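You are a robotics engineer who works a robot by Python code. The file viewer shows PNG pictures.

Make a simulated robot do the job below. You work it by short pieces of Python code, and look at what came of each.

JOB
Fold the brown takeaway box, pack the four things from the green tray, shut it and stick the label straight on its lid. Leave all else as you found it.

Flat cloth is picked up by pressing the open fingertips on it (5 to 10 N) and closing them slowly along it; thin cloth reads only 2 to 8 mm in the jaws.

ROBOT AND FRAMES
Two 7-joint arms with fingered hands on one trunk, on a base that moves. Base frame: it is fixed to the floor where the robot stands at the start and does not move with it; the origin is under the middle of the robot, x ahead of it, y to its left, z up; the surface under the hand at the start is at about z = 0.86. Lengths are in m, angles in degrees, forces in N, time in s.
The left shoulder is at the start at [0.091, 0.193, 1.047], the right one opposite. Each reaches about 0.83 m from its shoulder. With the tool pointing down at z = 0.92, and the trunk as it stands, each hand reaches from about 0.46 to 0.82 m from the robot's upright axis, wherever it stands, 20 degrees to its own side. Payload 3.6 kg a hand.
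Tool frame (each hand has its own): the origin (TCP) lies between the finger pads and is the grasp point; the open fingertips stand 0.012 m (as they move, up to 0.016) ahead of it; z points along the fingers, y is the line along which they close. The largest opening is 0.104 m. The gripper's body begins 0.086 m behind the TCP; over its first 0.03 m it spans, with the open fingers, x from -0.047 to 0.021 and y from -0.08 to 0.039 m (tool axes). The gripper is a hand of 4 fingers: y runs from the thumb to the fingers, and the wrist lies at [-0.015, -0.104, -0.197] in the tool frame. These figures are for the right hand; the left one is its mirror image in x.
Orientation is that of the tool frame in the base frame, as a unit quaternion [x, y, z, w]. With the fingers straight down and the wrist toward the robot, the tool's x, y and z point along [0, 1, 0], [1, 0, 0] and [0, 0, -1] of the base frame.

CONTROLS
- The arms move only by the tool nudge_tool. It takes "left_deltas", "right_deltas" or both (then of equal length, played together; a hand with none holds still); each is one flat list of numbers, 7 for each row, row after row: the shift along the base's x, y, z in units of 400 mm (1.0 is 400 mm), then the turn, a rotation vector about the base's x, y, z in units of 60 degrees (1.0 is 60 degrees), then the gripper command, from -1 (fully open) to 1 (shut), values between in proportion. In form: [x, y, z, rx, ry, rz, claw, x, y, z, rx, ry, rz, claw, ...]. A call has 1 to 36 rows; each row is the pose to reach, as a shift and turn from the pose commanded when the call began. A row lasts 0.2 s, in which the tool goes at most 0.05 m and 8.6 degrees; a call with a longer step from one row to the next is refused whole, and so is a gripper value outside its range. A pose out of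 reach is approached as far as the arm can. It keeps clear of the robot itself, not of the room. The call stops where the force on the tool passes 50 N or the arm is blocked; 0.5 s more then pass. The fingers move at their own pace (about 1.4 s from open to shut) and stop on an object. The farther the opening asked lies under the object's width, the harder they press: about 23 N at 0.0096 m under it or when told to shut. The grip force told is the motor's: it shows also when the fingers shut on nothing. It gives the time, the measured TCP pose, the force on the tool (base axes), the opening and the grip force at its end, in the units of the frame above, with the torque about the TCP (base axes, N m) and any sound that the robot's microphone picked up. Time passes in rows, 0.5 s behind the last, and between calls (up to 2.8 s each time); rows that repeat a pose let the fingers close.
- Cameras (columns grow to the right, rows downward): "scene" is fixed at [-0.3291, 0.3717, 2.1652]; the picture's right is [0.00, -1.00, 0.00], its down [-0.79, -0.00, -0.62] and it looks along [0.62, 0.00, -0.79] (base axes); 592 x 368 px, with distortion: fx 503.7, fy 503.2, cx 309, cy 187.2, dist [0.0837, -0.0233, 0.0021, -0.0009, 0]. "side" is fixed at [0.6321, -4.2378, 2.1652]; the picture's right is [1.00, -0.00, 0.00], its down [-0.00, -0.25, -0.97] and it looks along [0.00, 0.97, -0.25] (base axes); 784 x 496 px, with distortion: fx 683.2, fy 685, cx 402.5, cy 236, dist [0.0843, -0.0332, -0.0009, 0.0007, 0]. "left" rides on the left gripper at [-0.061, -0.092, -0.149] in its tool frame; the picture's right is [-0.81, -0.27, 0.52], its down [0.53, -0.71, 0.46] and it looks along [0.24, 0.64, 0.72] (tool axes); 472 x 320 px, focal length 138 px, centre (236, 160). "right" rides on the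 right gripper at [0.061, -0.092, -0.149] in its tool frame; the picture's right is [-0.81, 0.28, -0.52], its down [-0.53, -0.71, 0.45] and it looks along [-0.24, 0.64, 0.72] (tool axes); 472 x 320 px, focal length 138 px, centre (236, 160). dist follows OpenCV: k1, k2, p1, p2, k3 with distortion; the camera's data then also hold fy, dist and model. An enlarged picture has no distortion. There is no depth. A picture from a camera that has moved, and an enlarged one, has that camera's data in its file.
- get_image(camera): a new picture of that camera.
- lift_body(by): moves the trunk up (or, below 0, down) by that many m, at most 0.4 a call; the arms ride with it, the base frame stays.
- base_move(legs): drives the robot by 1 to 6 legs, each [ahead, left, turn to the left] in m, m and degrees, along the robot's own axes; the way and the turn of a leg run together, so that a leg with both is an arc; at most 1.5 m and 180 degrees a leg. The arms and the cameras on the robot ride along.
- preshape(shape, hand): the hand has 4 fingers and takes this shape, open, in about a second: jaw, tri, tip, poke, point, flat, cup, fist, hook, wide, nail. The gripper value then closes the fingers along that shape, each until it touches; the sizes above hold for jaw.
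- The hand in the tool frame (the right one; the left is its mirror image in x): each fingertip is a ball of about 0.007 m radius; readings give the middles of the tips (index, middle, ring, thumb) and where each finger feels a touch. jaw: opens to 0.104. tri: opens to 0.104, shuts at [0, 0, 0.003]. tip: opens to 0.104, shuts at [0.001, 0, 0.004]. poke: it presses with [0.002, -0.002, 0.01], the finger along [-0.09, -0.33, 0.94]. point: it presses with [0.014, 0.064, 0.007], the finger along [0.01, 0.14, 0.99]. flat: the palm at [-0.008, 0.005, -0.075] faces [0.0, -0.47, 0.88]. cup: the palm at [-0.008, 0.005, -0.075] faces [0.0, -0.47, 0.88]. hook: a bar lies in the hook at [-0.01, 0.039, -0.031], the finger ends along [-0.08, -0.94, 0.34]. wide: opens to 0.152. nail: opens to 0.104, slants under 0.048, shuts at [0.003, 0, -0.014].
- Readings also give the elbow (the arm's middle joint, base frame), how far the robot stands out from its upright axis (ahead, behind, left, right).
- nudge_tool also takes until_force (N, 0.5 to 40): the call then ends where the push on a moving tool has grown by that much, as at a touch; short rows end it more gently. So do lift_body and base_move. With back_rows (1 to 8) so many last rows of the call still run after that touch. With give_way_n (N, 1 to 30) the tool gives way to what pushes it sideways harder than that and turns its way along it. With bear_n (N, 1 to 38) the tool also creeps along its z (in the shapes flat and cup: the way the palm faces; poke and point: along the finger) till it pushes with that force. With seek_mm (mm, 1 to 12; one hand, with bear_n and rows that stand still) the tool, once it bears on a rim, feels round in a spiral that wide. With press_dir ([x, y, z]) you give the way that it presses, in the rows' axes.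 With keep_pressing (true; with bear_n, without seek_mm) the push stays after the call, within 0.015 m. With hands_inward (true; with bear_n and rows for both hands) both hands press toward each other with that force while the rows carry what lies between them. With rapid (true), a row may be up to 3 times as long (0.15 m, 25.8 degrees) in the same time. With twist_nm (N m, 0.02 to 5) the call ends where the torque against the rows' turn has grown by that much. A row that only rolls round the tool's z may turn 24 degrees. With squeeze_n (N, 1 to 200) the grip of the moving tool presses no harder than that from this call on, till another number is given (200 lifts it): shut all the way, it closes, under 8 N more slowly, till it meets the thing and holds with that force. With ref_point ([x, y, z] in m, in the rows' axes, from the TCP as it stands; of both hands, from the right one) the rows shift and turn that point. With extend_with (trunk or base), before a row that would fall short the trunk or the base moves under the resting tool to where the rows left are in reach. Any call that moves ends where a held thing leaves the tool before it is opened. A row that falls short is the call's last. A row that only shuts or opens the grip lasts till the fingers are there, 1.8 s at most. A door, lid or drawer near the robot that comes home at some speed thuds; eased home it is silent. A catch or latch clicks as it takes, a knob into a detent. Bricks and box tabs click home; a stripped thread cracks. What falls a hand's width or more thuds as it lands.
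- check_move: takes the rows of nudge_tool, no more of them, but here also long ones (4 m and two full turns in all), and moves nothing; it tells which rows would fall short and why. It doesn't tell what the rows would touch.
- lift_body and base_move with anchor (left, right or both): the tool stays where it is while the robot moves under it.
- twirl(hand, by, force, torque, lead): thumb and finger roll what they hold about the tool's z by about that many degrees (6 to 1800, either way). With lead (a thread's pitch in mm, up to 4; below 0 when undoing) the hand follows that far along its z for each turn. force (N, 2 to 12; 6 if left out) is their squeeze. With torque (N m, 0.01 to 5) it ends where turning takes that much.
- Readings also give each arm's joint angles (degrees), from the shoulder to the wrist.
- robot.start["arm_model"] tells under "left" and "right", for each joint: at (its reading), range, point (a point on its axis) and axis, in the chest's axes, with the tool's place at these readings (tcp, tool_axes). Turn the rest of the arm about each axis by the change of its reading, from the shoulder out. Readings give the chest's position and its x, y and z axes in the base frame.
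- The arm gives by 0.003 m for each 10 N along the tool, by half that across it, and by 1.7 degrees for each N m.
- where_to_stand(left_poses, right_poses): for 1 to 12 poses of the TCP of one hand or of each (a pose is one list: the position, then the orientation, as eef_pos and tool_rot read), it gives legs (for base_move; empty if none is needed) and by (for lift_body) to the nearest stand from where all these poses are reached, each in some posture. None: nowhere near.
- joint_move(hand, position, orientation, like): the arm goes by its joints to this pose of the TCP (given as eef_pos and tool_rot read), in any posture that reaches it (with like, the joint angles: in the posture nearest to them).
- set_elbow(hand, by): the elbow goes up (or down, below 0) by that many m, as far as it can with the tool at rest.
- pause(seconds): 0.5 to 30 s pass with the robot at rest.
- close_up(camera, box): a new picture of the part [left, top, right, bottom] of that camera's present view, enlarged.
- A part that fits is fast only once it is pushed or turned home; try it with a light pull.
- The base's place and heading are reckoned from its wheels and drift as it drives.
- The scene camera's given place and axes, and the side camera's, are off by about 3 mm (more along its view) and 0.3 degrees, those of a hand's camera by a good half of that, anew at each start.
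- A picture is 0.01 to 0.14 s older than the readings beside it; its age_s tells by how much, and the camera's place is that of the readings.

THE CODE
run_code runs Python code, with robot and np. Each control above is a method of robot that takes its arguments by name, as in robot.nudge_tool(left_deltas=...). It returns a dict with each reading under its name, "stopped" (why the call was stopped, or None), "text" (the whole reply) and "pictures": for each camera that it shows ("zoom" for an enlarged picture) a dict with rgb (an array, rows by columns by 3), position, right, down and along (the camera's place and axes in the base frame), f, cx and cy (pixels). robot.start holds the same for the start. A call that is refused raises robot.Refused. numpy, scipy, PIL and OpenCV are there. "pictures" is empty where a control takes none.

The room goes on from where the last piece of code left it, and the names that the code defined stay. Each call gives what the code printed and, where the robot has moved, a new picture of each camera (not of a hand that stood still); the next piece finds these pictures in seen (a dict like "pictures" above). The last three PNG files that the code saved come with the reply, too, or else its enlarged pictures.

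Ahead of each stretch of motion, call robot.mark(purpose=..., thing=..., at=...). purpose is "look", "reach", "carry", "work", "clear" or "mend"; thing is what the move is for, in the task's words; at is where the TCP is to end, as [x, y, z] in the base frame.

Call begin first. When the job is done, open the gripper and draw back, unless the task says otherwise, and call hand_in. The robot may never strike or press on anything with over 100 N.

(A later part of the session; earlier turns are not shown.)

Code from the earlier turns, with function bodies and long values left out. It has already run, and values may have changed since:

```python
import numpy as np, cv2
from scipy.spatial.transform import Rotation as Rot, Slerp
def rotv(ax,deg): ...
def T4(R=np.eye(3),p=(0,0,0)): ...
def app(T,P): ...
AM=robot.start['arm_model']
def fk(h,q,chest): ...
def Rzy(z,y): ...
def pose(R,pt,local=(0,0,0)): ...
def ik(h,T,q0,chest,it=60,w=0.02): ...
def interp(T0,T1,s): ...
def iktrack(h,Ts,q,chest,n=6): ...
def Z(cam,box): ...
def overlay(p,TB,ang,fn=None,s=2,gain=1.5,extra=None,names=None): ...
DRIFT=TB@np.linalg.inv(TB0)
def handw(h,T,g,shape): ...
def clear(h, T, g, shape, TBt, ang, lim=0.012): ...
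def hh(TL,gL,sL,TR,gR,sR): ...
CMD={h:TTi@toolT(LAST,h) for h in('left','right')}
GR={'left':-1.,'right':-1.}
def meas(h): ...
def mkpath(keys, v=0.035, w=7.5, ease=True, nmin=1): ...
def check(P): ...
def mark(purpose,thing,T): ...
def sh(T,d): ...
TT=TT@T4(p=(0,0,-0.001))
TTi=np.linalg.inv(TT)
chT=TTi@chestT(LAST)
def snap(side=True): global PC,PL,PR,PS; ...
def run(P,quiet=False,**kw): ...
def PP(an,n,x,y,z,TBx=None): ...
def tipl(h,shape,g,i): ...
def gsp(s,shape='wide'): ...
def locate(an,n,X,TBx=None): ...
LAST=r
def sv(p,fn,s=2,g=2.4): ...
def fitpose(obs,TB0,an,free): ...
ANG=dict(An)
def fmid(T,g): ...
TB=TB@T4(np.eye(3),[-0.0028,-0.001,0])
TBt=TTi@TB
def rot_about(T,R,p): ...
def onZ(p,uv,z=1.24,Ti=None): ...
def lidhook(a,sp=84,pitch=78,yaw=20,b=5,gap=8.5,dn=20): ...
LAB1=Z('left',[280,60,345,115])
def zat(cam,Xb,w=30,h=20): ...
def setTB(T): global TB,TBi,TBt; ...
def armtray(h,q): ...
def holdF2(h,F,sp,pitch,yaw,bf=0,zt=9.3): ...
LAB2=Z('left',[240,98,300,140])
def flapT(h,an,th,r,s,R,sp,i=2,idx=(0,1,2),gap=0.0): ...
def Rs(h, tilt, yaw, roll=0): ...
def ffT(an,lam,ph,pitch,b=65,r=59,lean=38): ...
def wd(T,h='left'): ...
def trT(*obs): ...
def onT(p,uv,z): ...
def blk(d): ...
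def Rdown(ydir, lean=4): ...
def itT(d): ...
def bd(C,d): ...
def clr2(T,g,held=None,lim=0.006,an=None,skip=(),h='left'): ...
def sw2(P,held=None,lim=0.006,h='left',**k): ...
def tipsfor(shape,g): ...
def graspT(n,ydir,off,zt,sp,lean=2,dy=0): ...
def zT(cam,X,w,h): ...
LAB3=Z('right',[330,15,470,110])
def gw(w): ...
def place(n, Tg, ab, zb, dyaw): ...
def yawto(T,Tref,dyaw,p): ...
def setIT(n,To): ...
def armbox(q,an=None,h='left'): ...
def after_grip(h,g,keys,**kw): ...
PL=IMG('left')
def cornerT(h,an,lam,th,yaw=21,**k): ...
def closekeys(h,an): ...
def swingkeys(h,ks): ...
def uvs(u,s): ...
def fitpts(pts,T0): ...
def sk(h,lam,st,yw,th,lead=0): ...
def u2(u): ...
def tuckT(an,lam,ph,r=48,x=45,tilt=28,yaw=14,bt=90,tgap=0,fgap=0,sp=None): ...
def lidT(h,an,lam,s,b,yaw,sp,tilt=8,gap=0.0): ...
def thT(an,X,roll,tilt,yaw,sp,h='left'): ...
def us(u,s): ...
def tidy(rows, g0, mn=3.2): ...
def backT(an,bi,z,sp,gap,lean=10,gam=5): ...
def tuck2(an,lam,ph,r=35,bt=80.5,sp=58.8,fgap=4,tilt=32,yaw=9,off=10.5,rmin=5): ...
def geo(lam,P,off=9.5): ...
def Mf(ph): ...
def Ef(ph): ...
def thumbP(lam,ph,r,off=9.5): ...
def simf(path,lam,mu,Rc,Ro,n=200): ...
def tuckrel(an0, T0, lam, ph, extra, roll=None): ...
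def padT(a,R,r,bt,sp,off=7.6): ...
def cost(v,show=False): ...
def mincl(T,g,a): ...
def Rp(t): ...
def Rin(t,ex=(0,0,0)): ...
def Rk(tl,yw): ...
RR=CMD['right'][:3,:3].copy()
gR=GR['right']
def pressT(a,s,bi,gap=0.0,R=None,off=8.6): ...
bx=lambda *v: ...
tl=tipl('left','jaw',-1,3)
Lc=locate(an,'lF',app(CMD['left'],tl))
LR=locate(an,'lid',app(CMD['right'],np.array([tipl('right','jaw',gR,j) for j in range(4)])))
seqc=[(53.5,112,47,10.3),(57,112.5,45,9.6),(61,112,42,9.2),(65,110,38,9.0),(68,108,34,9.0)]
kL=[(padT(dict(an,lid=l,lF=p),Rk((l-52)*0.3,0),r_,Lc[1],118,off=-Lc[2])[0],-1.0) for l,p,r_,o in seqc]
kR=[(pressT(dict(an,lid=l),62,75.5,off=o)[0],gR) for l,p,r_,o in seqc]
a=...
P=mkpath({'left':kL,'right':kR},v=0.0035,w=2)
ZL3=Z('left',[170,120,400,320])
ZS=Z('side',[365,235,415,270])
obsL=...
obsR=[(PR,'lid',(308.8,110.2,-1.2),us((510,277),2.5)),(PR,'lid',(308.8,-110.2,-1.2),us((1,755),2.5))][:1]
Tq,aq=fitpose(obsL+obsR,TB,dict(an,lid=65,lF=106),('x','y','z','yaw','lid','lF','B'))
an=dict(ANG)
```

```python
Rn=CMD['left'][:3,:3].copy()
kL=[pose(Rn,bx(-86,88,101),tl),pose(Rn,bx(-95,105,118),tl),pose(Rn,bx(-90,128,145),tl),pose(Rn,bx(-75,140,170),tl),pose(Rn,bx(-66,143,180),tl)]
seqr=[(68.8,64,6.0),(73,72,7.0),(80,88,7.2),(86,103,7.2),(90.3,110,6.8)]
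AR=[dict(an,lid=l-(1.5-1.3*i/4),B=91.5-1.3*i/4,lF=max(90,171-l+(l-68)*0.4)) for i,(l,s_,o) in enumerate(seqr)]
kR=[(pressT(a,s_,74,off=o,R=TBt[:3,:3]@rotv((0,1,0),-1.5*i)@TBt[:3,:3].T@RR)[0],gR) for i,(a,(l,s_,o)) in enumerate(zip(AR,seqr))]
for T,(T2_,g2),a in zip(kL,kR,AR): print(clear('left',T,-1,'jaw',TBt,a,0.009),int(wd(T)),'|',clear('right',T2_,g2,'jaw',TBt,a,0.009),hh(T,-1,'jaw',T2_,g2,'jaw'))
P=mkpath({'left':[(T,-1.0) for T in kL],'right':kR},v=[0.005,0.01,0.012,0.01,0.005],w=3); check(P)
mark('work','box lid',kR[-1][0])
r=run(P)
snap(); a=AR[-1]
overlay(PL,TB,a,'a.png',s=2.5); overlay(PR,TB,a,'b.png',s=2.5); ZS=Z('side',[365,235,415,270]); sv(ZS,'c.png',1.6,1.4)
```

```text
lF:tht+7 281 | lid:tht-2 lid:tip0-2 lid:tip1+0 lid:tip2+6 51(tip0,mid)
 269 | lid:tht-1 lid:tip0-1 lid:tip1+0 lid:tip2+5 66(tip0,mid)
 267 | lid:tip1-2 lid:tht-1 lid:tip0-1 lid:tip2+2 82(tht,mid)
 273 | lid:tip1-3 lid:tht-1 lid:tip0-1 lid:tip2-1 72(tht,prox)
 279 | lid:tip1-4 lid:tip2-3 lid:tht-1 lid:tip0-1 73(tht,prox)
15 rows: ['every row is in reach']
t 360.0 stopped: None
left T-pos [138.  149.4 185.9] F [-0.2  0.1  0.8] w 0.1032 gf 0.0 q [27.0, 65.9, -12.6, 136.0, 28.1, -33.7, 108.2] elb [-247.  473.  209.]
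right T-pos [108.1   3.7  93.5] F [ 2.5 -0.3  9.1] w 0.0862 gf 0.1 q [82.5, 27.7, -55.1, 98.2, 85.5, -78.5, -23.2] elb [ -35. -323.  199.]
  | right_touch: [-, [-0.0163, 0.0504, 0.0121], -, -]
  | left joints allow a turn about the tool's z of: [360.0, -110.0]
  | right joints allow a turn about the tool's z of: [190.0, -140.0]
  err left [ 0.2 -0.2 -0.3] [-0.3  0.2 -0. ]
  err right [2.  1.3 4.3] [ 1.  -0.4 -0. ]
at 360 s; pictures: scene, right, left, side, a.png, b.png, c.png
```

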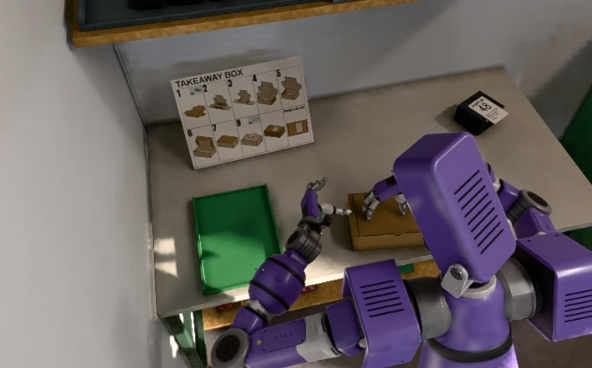

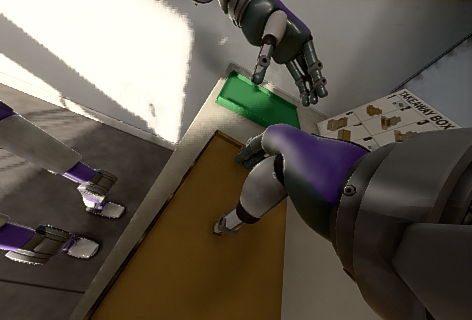

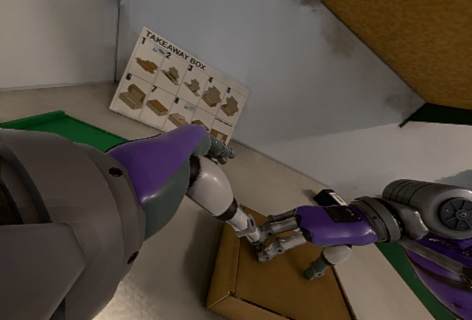

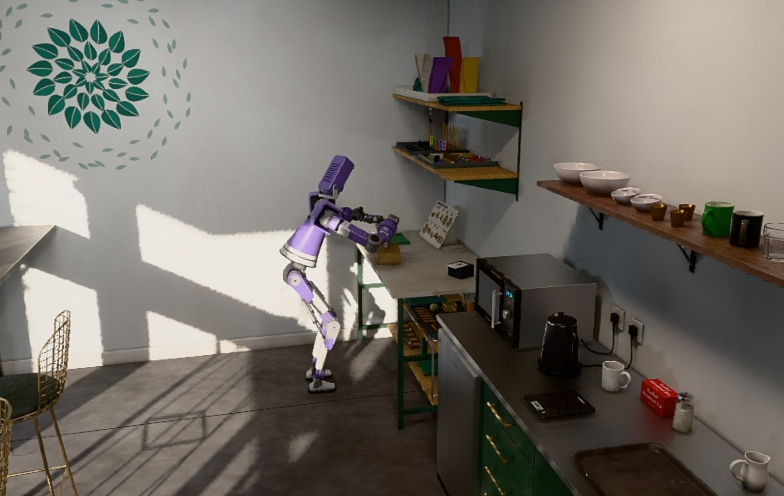

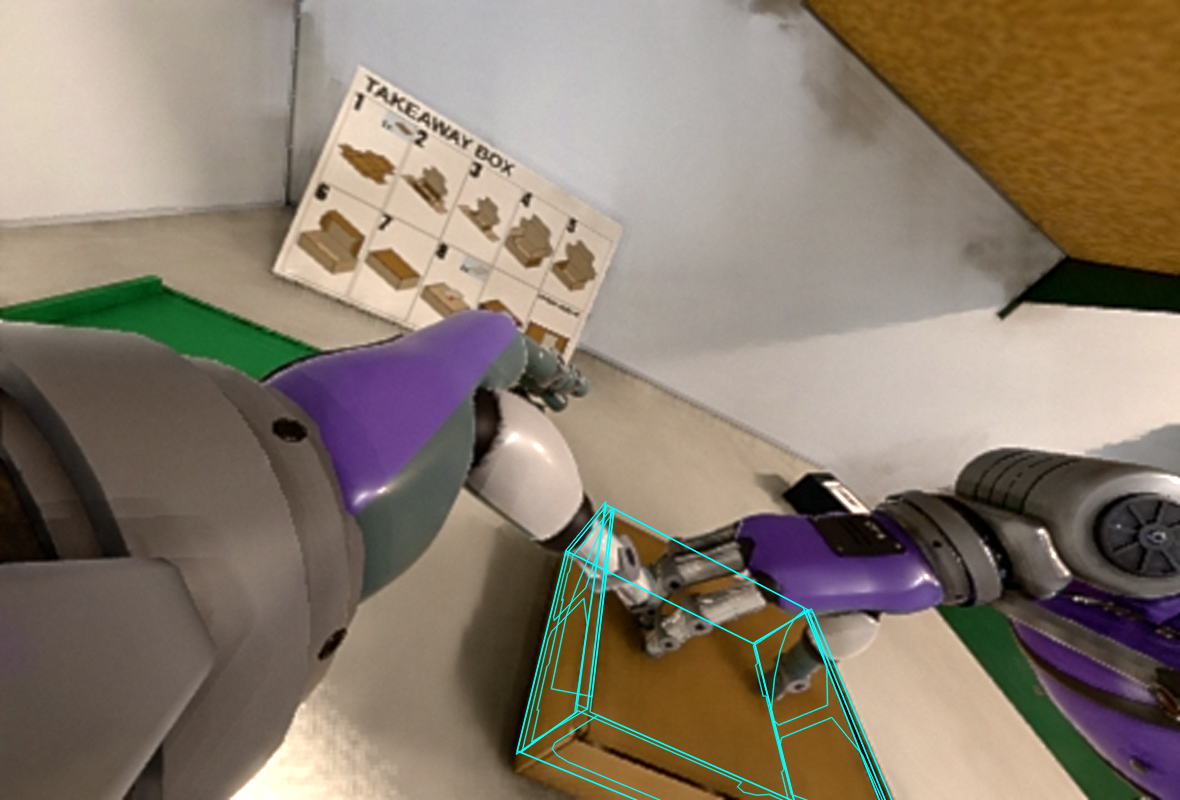

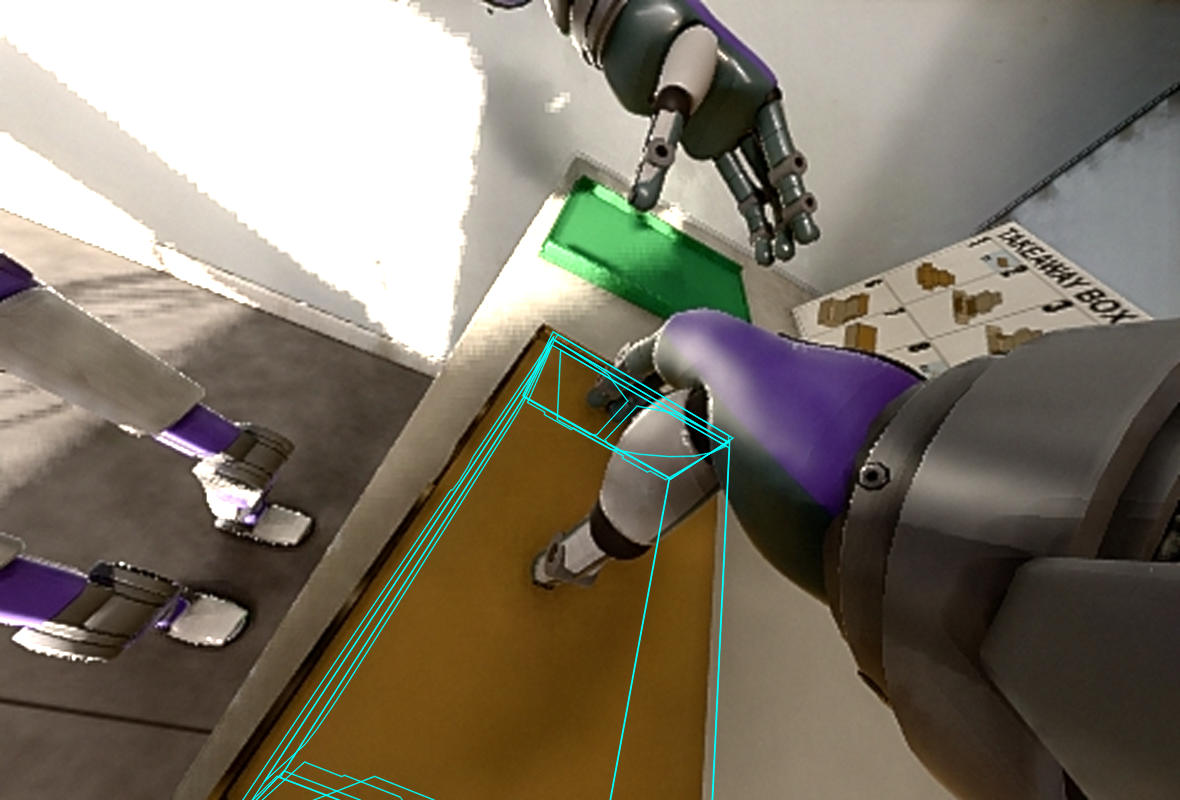

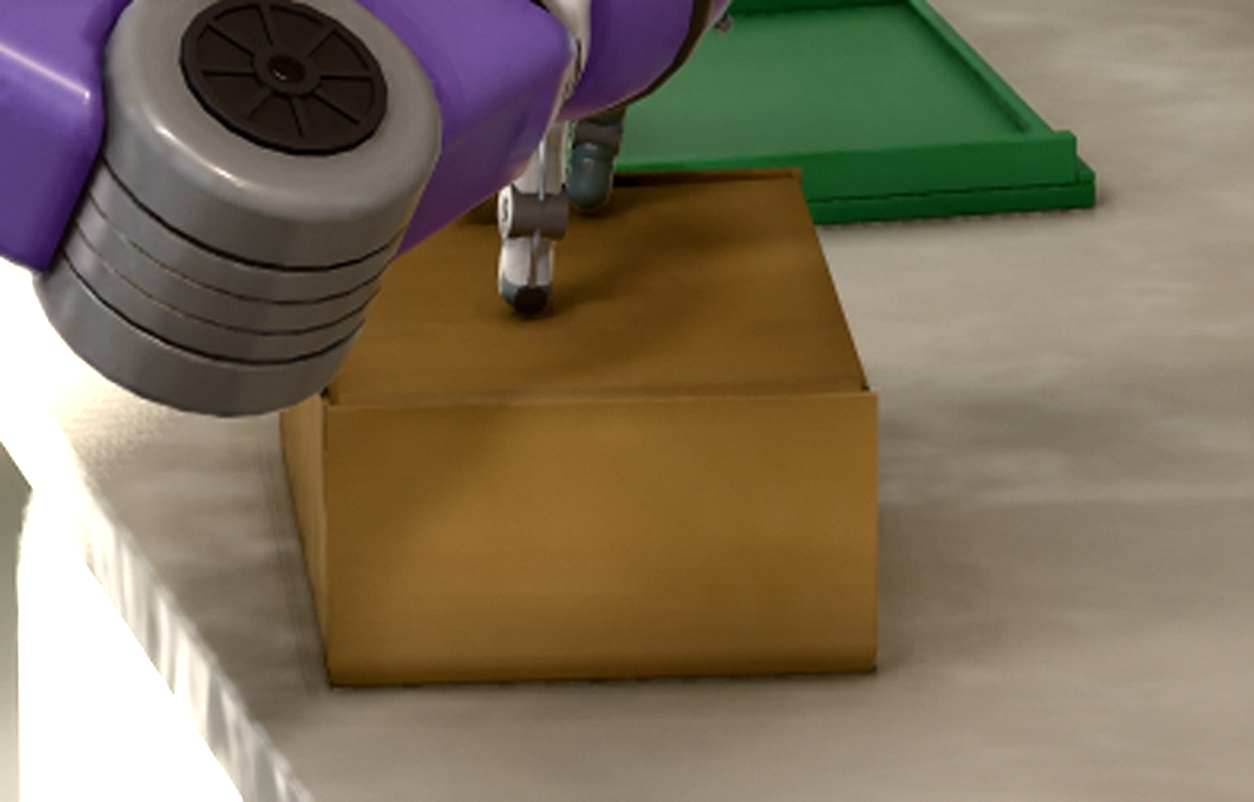

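```python
ZL3=Z('left',[190,250,300,320]); sv(ZL3,'a.png',2.2,1.8)
ZR3=Z('right',[170,110,280,200]); sv(ZR3,'b.png',2.2,1.8)
ZC=zT('scene',(490,-500,75),80,56); sv(ZC,'c.png',2,1.2)
```

```text
at 360 s; pictures: a.png, b.png, c.png
```

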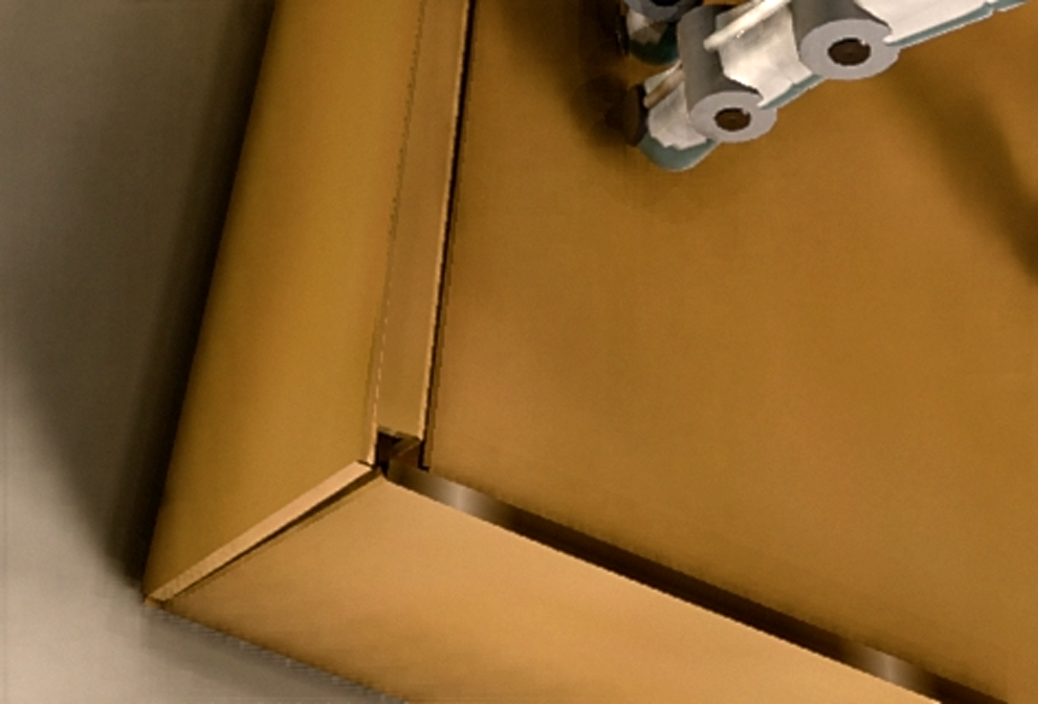

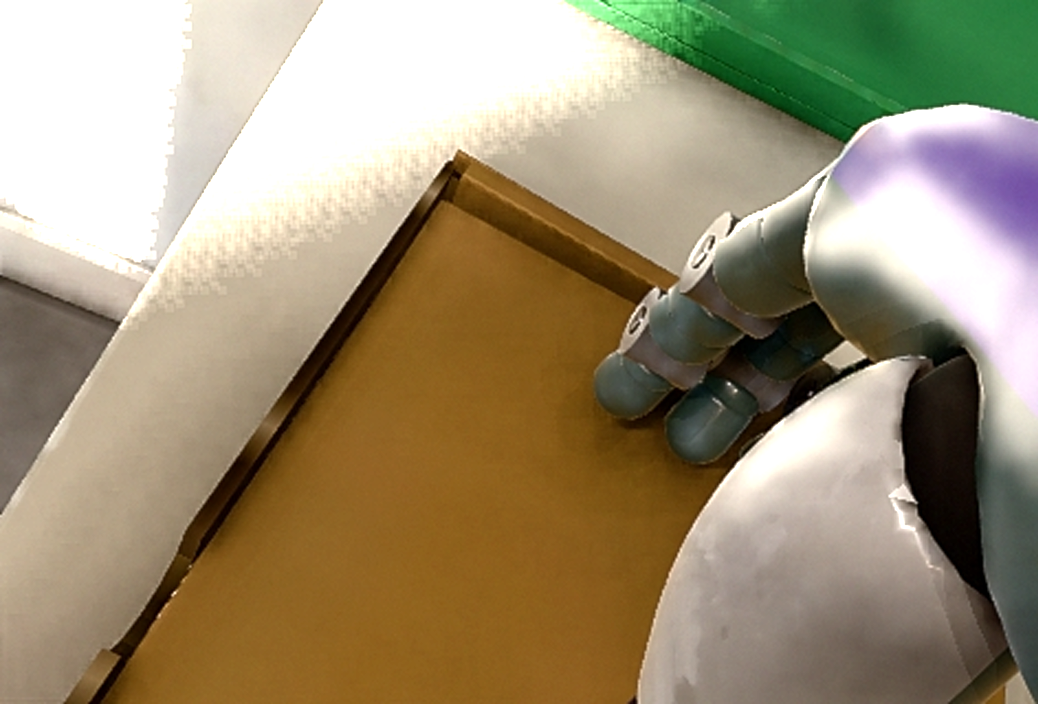

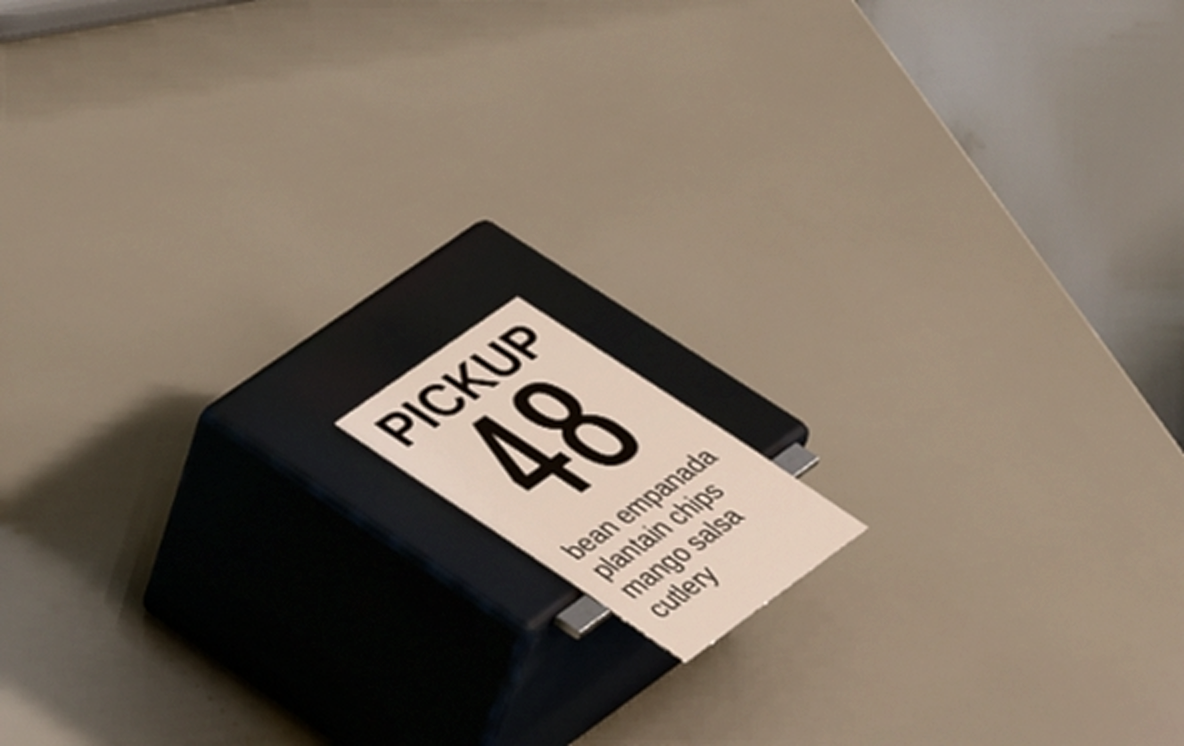

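```python
print(DRIFT); print(TT.round(4))
ZS2=zT('side',(490,-500,60),40,26); sv(ZS2,'a.png',1.6,1.3)
sv(LAB3,'b.png',2.2,1.3); sv(LAB2,'c.png',2.2,1.3)
for p in (LAB1,LAB2,LAB3): print((app(TTi,p['position'])*1e3).round(),p['f'])
```

```text
[[ 1.     -0.0024  0.     -0.0009]
 [ 0.0024  1.      0.      0.0014]
 [ 0.      0.      1.      0.    ]
 [ 0.      0.      0.      1.    ]]
[[ 0.9711 -0.2385  0.      0.4069]
 [ 0.2385  0.9711  0.      0.1313]
 [ 0.      0.      1.      0.861 ]
 [ 0.      0.      0.      1.    ]]
[-16.   9. 410.] 806.0
[174. 327. 200.] 1055.5
[  56. -324.  273.] 466.6
at 360 s; pictures: a.png, b.png, c.png
```

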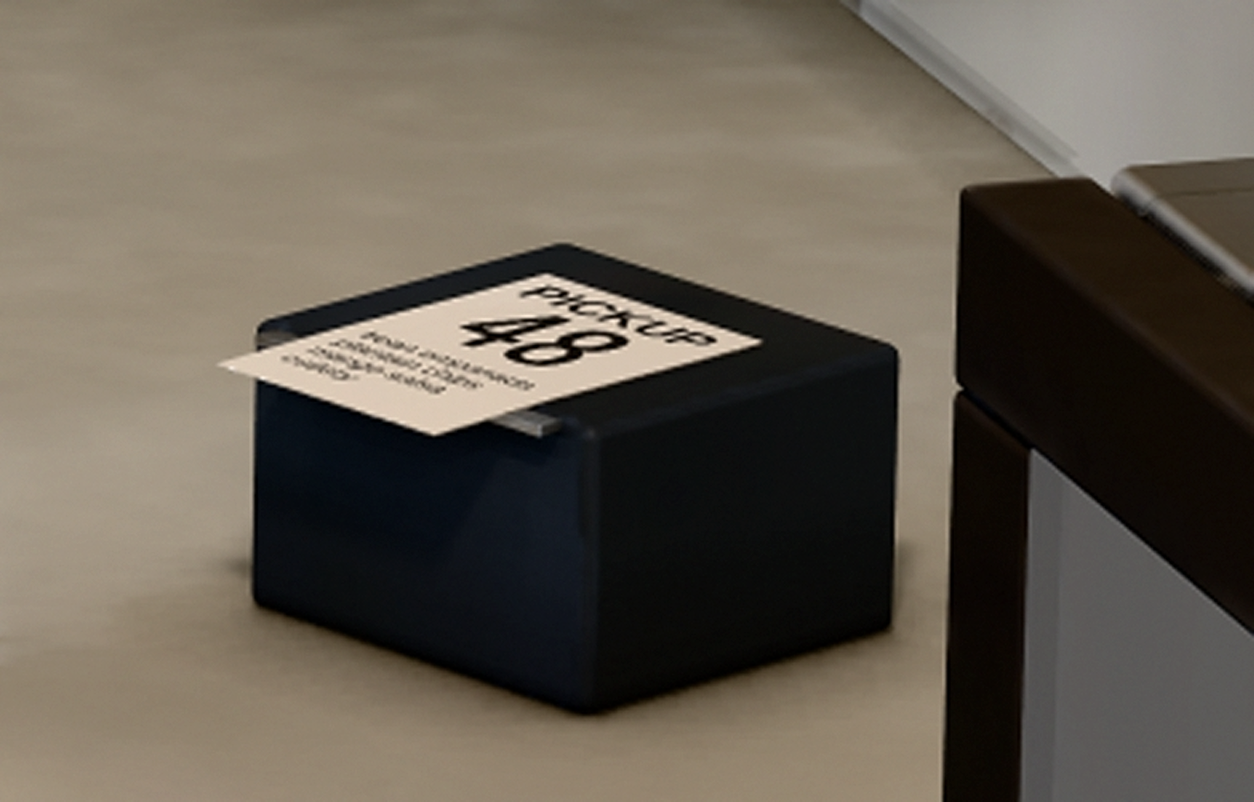

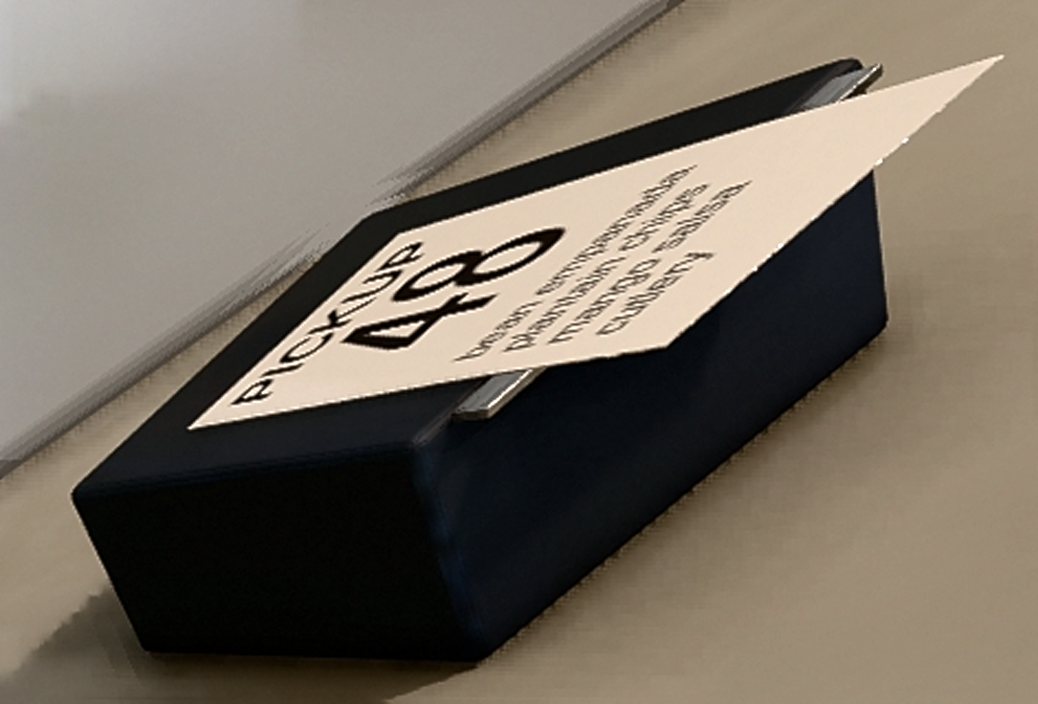

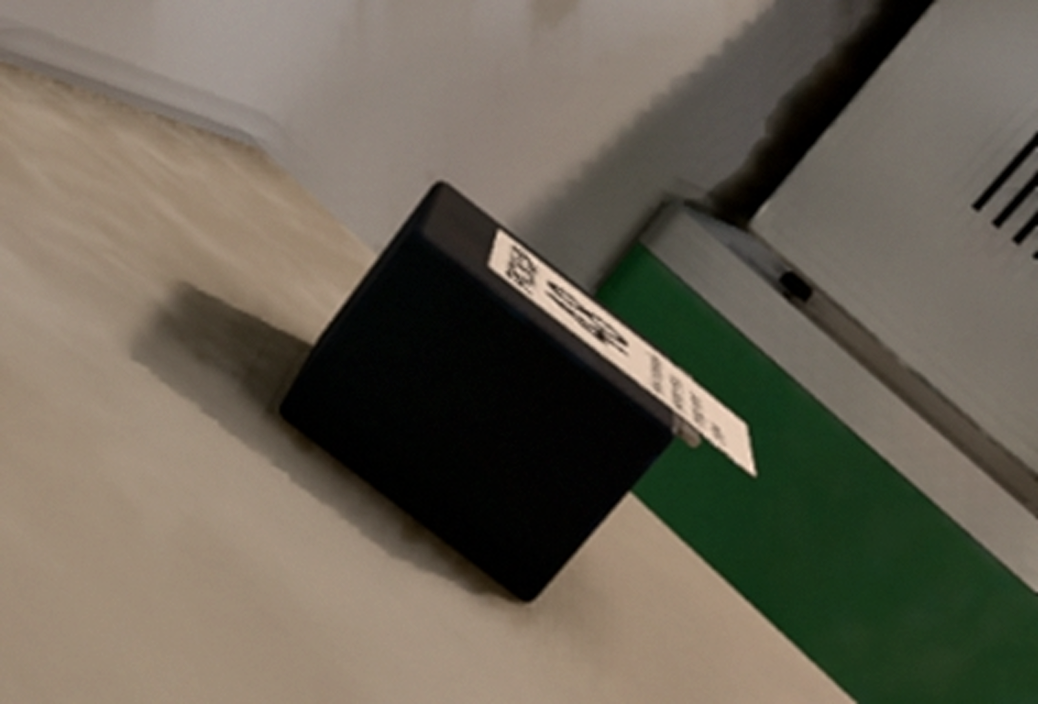

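```python
LC={'TL':[(ZC,us((334,421),2)),(ZS2,us((541,274),1.6)),(LAB3,us((188,429),2.2)),(LAB2,us((488,265),2.2))],
'TR':[(ZC,us((519,296),2)),(ZS2,us((765,340),1.6)),(LAB3,us((402,232),2.2)),(LAB2,us((498,229),2.2))],
'BL':[(ZC,us((683,663),2)),(ZS2,us((219,364),1.6)),(LAB3,us((667,346),2.2)),(LAB2,us((756,476),2.2))],
'BR':[(ZC,us((869,526),2)),(ZS2,us((434,436),1.6)),(LAB3,us((1004,55),2.2)),(LAB2,us((747,425),2.2))]}
LP={}
for k,o in LC.items():
    X,e=trT(*o); LP[k]=X; print(k,X,e,trT(*o[:2]),trT(*o[2:]))
print(np.linalg.norm(LP['TL']-LP['TR']),np.linalg.norm(LP['BL']-LP['BR']),np.linalg.norm(LP['TL']-LP['BL']),np.linalg.norm(LP['TR']-LP['BR']))
d=(LP['TL']+LP['TR']-LP['BL']-LP['BR']); print('heading',np.degrees(np.arctan2(d[1],d[0])))
print('bar L',trT((ZC,us((579,631),2)),(LAB3,us((487,410),2.2))),'bar R',trT((ZC,us((819,461),2)),(LAB3,us((881,64),2.2)),(ZS2,us((541,427),1.6))))
print('body FL bottom',trT((ZS2,us((254,603),1.6)),(LAB3,us((482,662),2.2)),(LAB2,us((530,603),2.2))),'FR bottom',trT((ZS2,us((590,714),1.6)),(LAB3,us((888,322),2.2))))
```

```text
TL [ 490.6 -426.9   74.6] [1.5 2.3 2.5 2.3] (array([ 490. , -425. ,   76.3]), array([0.5, 0.5])) (array([ 493.3, -430.2,   72.4]), array([0.5, 0.5]))
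TR [ 525.1 -495.8   74.5] [1.2 2.7 2.8 2.6] (array([ 524.7, -493.7,   76.2]), array([0.6, 0.6])) (array([ 528.4, -500.2,   72.1]), array([0.8, 0.8]))
BL [ 389.  -478.4   73.2] [1.9 2.2 3.  1.6] (array([ 389.2, -475.9,   74.4]), array([0.6, 0.6])) (array([ 390.7, -482.5,   71.1]), array([0., 0.]))
BR [ 422.7 -546.6   73.5] [1.6 1.8 2.4 1.9] (array([ 423. , -544.6,   74.6]), array([0.1, 0.1])) (array([ 424.5, -550.7,   71.4]), array([0.5, 0.5]))
77.05498037116098 76.07246545235671 113.91562667167312 114.3127289500168
heading 26.632418317713054
bar L (array([ 411.7, -461.1,   67.8]), array([1.2, 1.2])) bar R (array([ 449.1, -546.1,   74.2]), array([2.1, 2.3, 1.4]))
body FL bottom (array([ 409.4, -446. ,   -0.2]), array([2.2, 1.5, 1.8])) FR bottom (array([ 461.4, -552.6,    2.4]), array([1., 1.]))
at 360 s; pictures: none, as the robot has not moved
```

```python
LE=(LP['BL']+LP['BR'])/2e3; LH=26.6
def Rup(head,pitch=0,roll=0): return rotv((0,0,1),head)@rotv((0,1,0),pitch)@rotv((1,0,0),roll)@Rzy((1,0,0),(0,0,-1))
def hd(head): return np.array([np.cos(np.radians(head)),np.sin(np.radians(head)),0])
Tg=pose(Rup(LH),LE+hd(LH)*0.010,(-0.004,0,0.004))
print(Tg.round(3)); print(LAST['text'])
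q=np.array(LAST['right_joint angles'],float)
for db,da in ((0.25,0),(0.30,0),(0.35,0)):
    Tl=sh(CMD['right'],(0,0,0.06)); Tg_=sh(Tg,(da,db,0)); Tp=sh(Tg_,-hd(LH)*0.09+[0,0,0.025])
    ks=[Tl,sh(interp(Tl,Tp,0.5),(0,0,0.03)),Tp,Tg_]
    print(db,int(wd(Tg_,'right')),np.degrees(Rot.from_matrix(Tp[:3,:3]@Tl[:3,:3].T).magnitude()).round())
    for (qq,e,el) in iktrack('right',ks,q,chT,10): print('  ',qq.round(),np.round(e,3))
    P=mkpath({'right':[(T,gR) for T in ks]},v=0.04,w=8); check(P)
```

```text
[[ 0.448  0.     0.894  0.413]
 [-0.894  0.     0.448 -0.513]
 [ 0.    -1.     0.     0.073]
 [ 0.     0.     0.     1.   ]]
time_s: 360.0
left_eef_pos: [0.5052, 0.3093, 1.0469]
left_tool_rot: [0.409, 0.741, -0.206, 0.492]
left_wrist_force: [-0.2, 0.1, 0.8]
left_ft_torque: [0.01, -0.02, 0.02]
left_grip_width: 0.1032
left_gripper_force: 0.0
left_shape: jaw
left_fingertips: [[-0.0064, 0.0588, 0.0035], [0.0101, 0.059, 0.0041], [0.0279, 0.0598, -0.0003], [-0.0002, -0.0595, 0.0024]]
left_joint angles: [27.0, 65.9, -12.6, 136.0, 28.1, -33.7, 108.2]
left_elbow: [0.0545, 0.5313, 1.0703]
right_eef_pos: [0.511, 0.1606, 0.9545]
right_tool_rot: [-0.064, 0.995, 0.005, -0.07]
right_wrist_force: [2.5, 0.3, 9.1]
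right_ft_torque: [0.47, -0.11, -0.15]
right_grip_width: 0.0862
right_gripper_force: 0.1
right_shape: jaw
right_fingertips: [[0.006, 0.0498, 0.0043], [-0.0109, 0.0506, 0.0047], [-0.0278, 0.0501, 0.0013], [0.0012, -0.0501, 0.0021]]
right_touch: [-, [-0.0163, 0.0504, 0.0121], -, -]
right_joint angles: [82.5, 27.7, -55.1, 98.2, 85.5, -78.5, -23.2]
right_elbow: [0.4494, -0.1907, 1.06]
left joints allow a turn about the tool's z of: [360.0, -110.0]
right joints allow a turn about the tool's z of: [190.0, -140.0]
trunk travel left (down, up): [-0.432, 0.104]
robot x, y, heading: [0.0688, 0.0501, 13.0]
stands out: [0.549, 0.26, 0.552, 0.392]
chest position: [0.1132, 0.0568, 1.2098]
chest axes: [[0.8811, 0.2055, -0.426], [-0.227, 0.9739, 0.0002], [0.4149, 0.0966, 0.9047]]
0.25 557 146.0
   [ 89.  27. -53. 100.  89. -84. -18.] 0.0
   [ 95.  42. -60. 103.  73. -85. -87.] 0.0
   [ 124.   56. -131.   85.   90.   -4. -171.] 0.015
   [ 109.   42. -112.   66.   90.  -10. -171.] 0.037
30 rows: ['right hand would fall short: row 25, 26, 27, 28, 29, 30 (row 25: joint 7 at its end (1 is at the shoulder); short by 0.006 m and 1.0 degrees; another posture of the arm reaches the last pose; with extend_with the robot looks for a place from which the rows are in reach)']
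0.3 546 146.0
   [ 89.  27. -53. 100.  89. -84. -18.] 0.0
   [ 97.  38. -62. 103.  72. -86. -84.] 0.0
   [  98.   57.  -90.   87.   74.  -22. -171.] 0.0
   [ 109.   37. -113.   65.   90.  -11. -171.] 0.017
30 rows: ['every row is in reach']
0.35 539 146.0
   [ 89.  27. -53. 100.  89. -84. -18.] 0.0
   [ 98.  35. -63. 102.  70. -86. -82.] 0.0
   [  88.   52.  -76.   90.   58.  -31. -160.] 0.0
   [ 102.   34.  -99.   63.   80.  -18. -171.] 0.0
30 rows: ['every row is in reach']
at 360 s; pictures: scene, side
```

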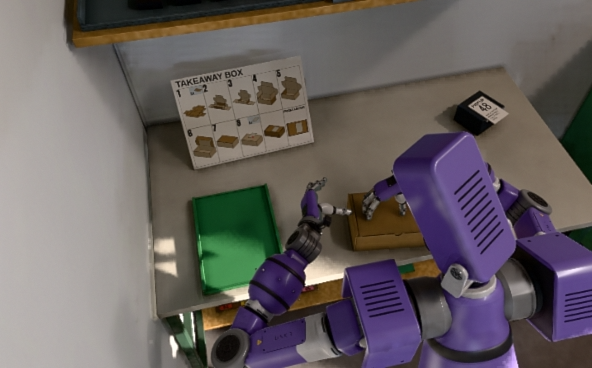

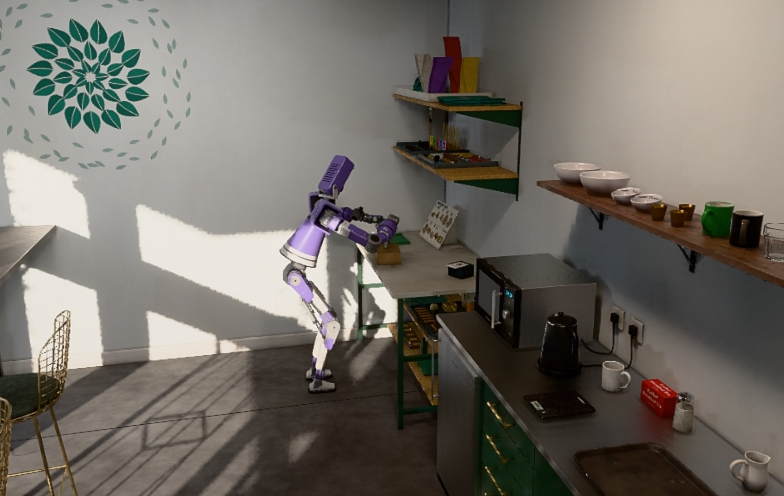

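```python
chT=TTi@T4(np.array(LAST['chest axes']).T,LAST['chest position']) if 'chest axes' in LAST else chT
print(np.round(fk('right',q,chT)[0][:3,3]*1e3),np.round(meas('right')[:3,3]*1e3))
TBc=T4(rotv((0,0,1),-9),(0.119,-0.024,0))
Tplace=pose(Rup(-9,13),app(TBc,np.array([-0.046,-0.02,0.083+0.025])),(-0.004,0,0.004))
rng=np.random.default_rng(0); lo,hi=np.array(AM['right']['range']).T
def sols(T,ch,n=60):
    o=[]
    for k in range(n):
        qq,e=ik('right',T,lo+(hi-lo)*rng.uniform(0.15,0.85,7),ch,it=80)
        if e<5e-4:
            el=fk('right',qq,ch)[1][3]*1e3; o.append((np.minimum(qq-lo,hi-qq).min(),qq,el))
    return o
for name,T,shf in (('pick',Tg,(0,-0.33)),('pick',Tg,(0,-0.42)),('place',Tplace,(-0.10,0.0)),('place',Tplace,(-0.12,-0.15))):
    ch=sh(chT,(shf[0],shf[1],0)); print(name,shf)
    o=[s for s in sols(T,ch) if s[2][1]<(shf[1]*1e3-200)]
    o.sort(key=lambda s:(s[1][5]>0,s[2][2]))
    for m,qq,el in o[::max(1,len(o)//9)]: print('   ',int(m),qq.round(),el.round())
```

```text
[108.   4.  93.] [108.   4.  94.]
pick (0, -0.33)
    27 [ 68.   6.   1.  62.  33. -60. 144.] [ -55. -562.  133.]
    8 [ 74.  25. -35.  62.  55. -45. 163.] [ -54. -643.  167.]
    1 [ 82.  31. -56.  61.  66. -36. 171.] [ -47. -670.  201.]
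    1 [ 119.   28. -137.   62. -163.   -4.   99.] [  -2. -655.  337.]
    25 [  69.   14.  -12.   62. -138.   55.  -28.] [ -57. -596.  140.]
    36 [  73.   23.  -31.   62. -127.   47.  -19.] [ -55. -636.  161.]
    54 [  86.   33.  -66.   62. -110.   32.   -6.] [ -43. -678.  217.]
    58 [  94.   35.  -81.   62. -102.   25.   -2.] [ -35. -684.  244.]
    12 [ 118.   28. -134.   62.   -6.    3.  -60.] [  -4. -659.  334.]
    9 [ 119.   27. -138.   62.   26.    4.  -89.] [  -1. -654.  339.]
    3 [ 121.   25. -144.   62.   59.    6. -117.] [   2. -645.  348.]
pick (0, -0.42)
    4 [ 71.  10. -25.  63.  35. -50. 167.] [ -49. -658.  142.]
    3 [  86.   24.  -67.   63.   53.  -34. -169.] [ -25. -723.  207.]
    12 [  94.   26.  -83.   63.   58.  -28. -160.] [ -14. -731.  239.]
    25 [ 113.   23. -121.   63.   59.  -11. -130.] [   8. -716.  313.]
    15 [ 117.   20. -131.   63.   48.   -7. -110.] [  13. -704.  331.]
    7 [ 120.   17. -140.   63.   13.   -4.  -68.] [  17. -691.  345.]
    1 [ 122.   14. -145.   63.  -24.   -5.  -26.] [  19. -681.  353.]
    30 [  79.   20.  -49.   63. -133.   41.    2.] [ -35. -704.  176.]
    36 [  86.   24.  -65.   63. -128.   35.   11.] [ -25. -722.  205.]
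    40 [  93.   26.  -80.   63. -123.   29.   18.] [ -16. -730.  232.]
    42 [  96.   27.  -87.   63. -121.   26.   22.] [ -12. -732.  246.]
    1 [ 122.   15. -144.   63.  163.    4.  146.] [  19. -682.  352.]
place (-0.1, 0.0)
    2 [  62.   10.  -53.  118.    1. -113. -120.] [-186. -228.  102.]
    2 [  65.   12.  -56.  118.    4. -113. -116.] [-176. -238.  112.]
    2 [  68.   14.  -59.  118.    7. -112. -112.] [-168. -246.  122.]
    2 [  69.   14.  -60.  118.    9. -112. -111.] [-164. -250.  127.]
    6 [  81.   19.  -73.  118.   21. -109.  -96.] [-131. -276.  178.]
    8 [  87.   21.  -79.  118.   26. -106.  -90.] [-119. -283.  204.]
    17 [103.  22. -95. 118.  37. -98. -76.] [ -95. -287.  276.]
    1 [  77.   18.  -68.  118. -163.  110.   79.] [-141. -269.  160.]
    1 [  77.   18.  -68.  118. -163.  110.   79.] [-141. -269.  161.]
    1 [  77.   18.  -68.  118. -163.  110.   79.] [-141. -269.  161.]
    1 [  77.   18.  -68.  118. -163.  110.   79.] [-141. -269.  161.]
    1 [  77.   18.  -68.  118. -163.  110.   79.] [-141. -269.  161.]
    1 [  77.   18.  -68.  118. -163.  110.   79.] [-141. -269.  161.]
    1 [  77.   18.  -68.  118. -163.  110.   79.] [-141. -269.  161.]
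    1 [  77.   18.  -69.  118. -163.  110.   79.] [-141. -269.  162.]
    5 [  82.   20.  -73.  118. -159.  108.   84.] [-131. -276.  180.]
    11 [  93.   22.  -84.  118. -150.  103.   95.] [-108. -287.  230.]
place (-0.12, -0.15)
at 360 s; pictures: none, as the robot has not moved
```

```python
for shf in ((-0.15,0.04),(-0.20,0.04)):
    ch=sh(chT,(shf[0],shf[1],0)); Tplace=pose(Rup(-9,17),app(TBc,np.array([-0.042,-0.02,0.083+0.030])),(-0.004,0,0.004)); print(shf)
    o=[s for s in sols(Tplace,ch,80) if s[2][1]<(shf[1]*1e3-200) and s[1][5]<0]; o.sort(key=lambda s:s[2][2])
    for m,qq,el in o[::max(1,len(o)//5)]: print('   ',int(m),qq.round(),el.round())
DB=0.41
Tp=sh(Tg,-hd(LH)*0.085+[0,DB,0.04])
Tl=sh(CMD['right'],(0.002,-0.002,0.035))
ks=[(Tl,gR),(sh(interp(Tl,Tp,0.3),(0,0,0.045)),gsp(80,'jaw')),(sh(interp(Tl,Tp,0.65),(0,0,0.04)),gsp(56,'jaw')),(Tp,gsp(42,'jaw'))]
P=mkpath({'right':ks},v=[0.015,0.035,0.035,0.03],w=8); P={'right':tidy(P['right'],GR['right'])}; check(P)
acl=dict(ANG,lid=90,lF=90,B=90,F=90); 
for i,(T,g) in enumerate(P['right']):
    c=clear('right',T,g,'jaw',TBc,acl,0.02)
    if c or i%4==0: print(i,c,hh(meas('left'),-1,'jaw',T,g,'jaw'))
for (qq,e,el) in iktrack('right',[k[0] for k in ks]+[sh(Tg,(0,DB,0))],q,chT,10): print('  ',qq.round(),np.round(e,3))
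C,rr,Lb=handw('right',Tg,gsp(42,'jaw'),'jaw'); print('lowest at grasp',((C[:,2]-rr).min()*1e3).round())
```

```text
(-0.15, 0.04)
    6 [  59.    4.  -35.  110.   -2. -109. -139.] [-244. -163.   93.]
    8 [  70.   17.  -50.  110.   15. -107. -120.] [-208. -226.  138.]
    12 [  81.   23.  -63.  110.   27. -102. -108.] [-185. -257.  184.]
    17 [ 91.  27. -74. 110.  34. -97. -99.] [-170. -273.  226.]
    31 [ 112.   28. -100.  110.   48.  -83.  -83.] [-150. -278.  321.]
(-0.2, 0.04)
    12 [  67.    6.  -37.   98.    5. -102. -136.] [-262. -174.  123.]
    14 [  75.   14.  -49.   98.   16. -100. -124.] [-242. -213.  154.]
    19 [  85.   21.  -63.   98.   28.  -95. -112.] [-222. -244.  198.]
    23 [  92.   23.  -72.   98.   34.  -91. -106.] [-212. -257.  229.]
    36 [ 122.   23. -111.   98.   55.  -70.  -85.] [-191. -254.  363.]
    1 [ 146.    4. -146.   98.   72.  -41.  -67.] [-206. -162.  479.]
27 rows: ['every row is in reach']
0 lid:tip1+1 lid:tip2+3 lid:tht+4 lid:tip0+4 lid:mid+17 70(tht,prox)
1 lid:tip1+14 lid:tip2+16 lid:tht+17 lid:tip0+17 65(tht,prox)
4  66(tht,prox)
8  96(tht,prox)
12  134(tht,prox)
16  163(tht,prox)
20  211(tht,palm)
24  271(tht,wrist)
   [ 86.  27. -54.  99.  88. -82. -20.] 0.0
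   [ 99.  26. -60.  95.  80. -91. -55.] 0.0
   [ 99.  35. -69. 102.  61. -78. -97.] 0.0
   [  92.   45.  -79.   92.   48.  -36. -147.] 0.0
   [  95.   28.  -85.   63.   60.  -27. -161.] 0.0
lowest at grasp 17.0
at 360 s; pictures: scene, side
```

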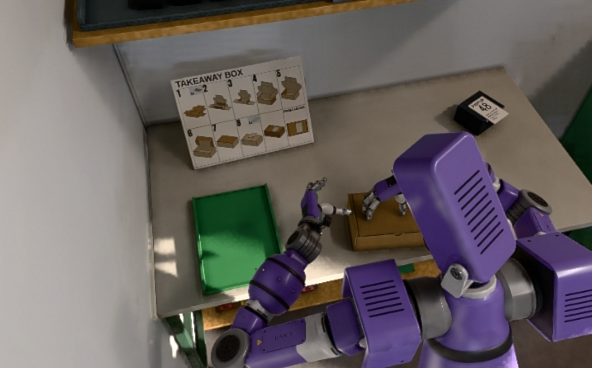

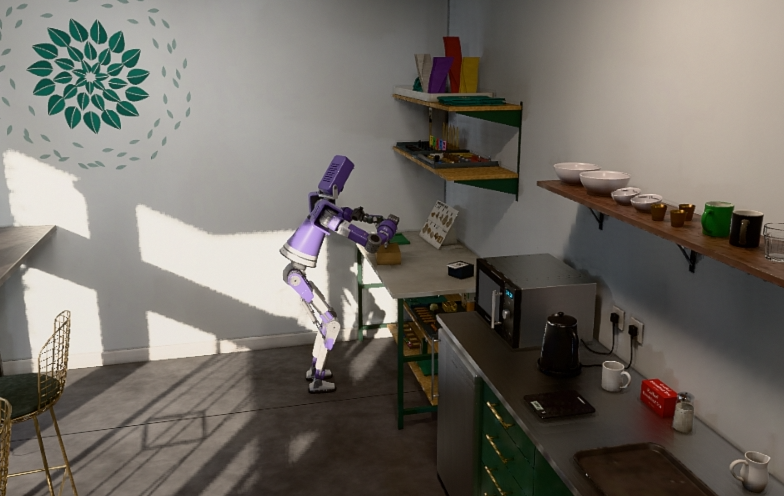

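```python
PFULL=P
P1={'right':PFULL['right'][:3]}
mark('clear','box lid',P1['right'][-1][0])
r=run(P1)
snap()
ZL3=Z('left',[190,250,300,320]); sv(ZL3,'a.png',2.2,1.8)
sv(PR,'b.png',2.5,1.6); ZS=Z('side',[365,235,415,270]); sv(ZS,'c.png',1.6,1.4)
```

```text
t 361.0 stopped: None
right T-pos [109.2   1.8 121. ] F [-0.  -0.1 -0.4] w 0.0861 gf 0.1 q [85.7, 27.2, -53.9, 98.2, 87.5, -82.0, -21.2] elb [ -29. -320.  210.]
  | right joints allow a turn about the tool's z of: [210.0, -140.0]
  err right [1.6 1.  0.9] [-0.   0.3  0.3]
at 361 s; pictures: scene, right, side, a.png, b.png, c.png
```

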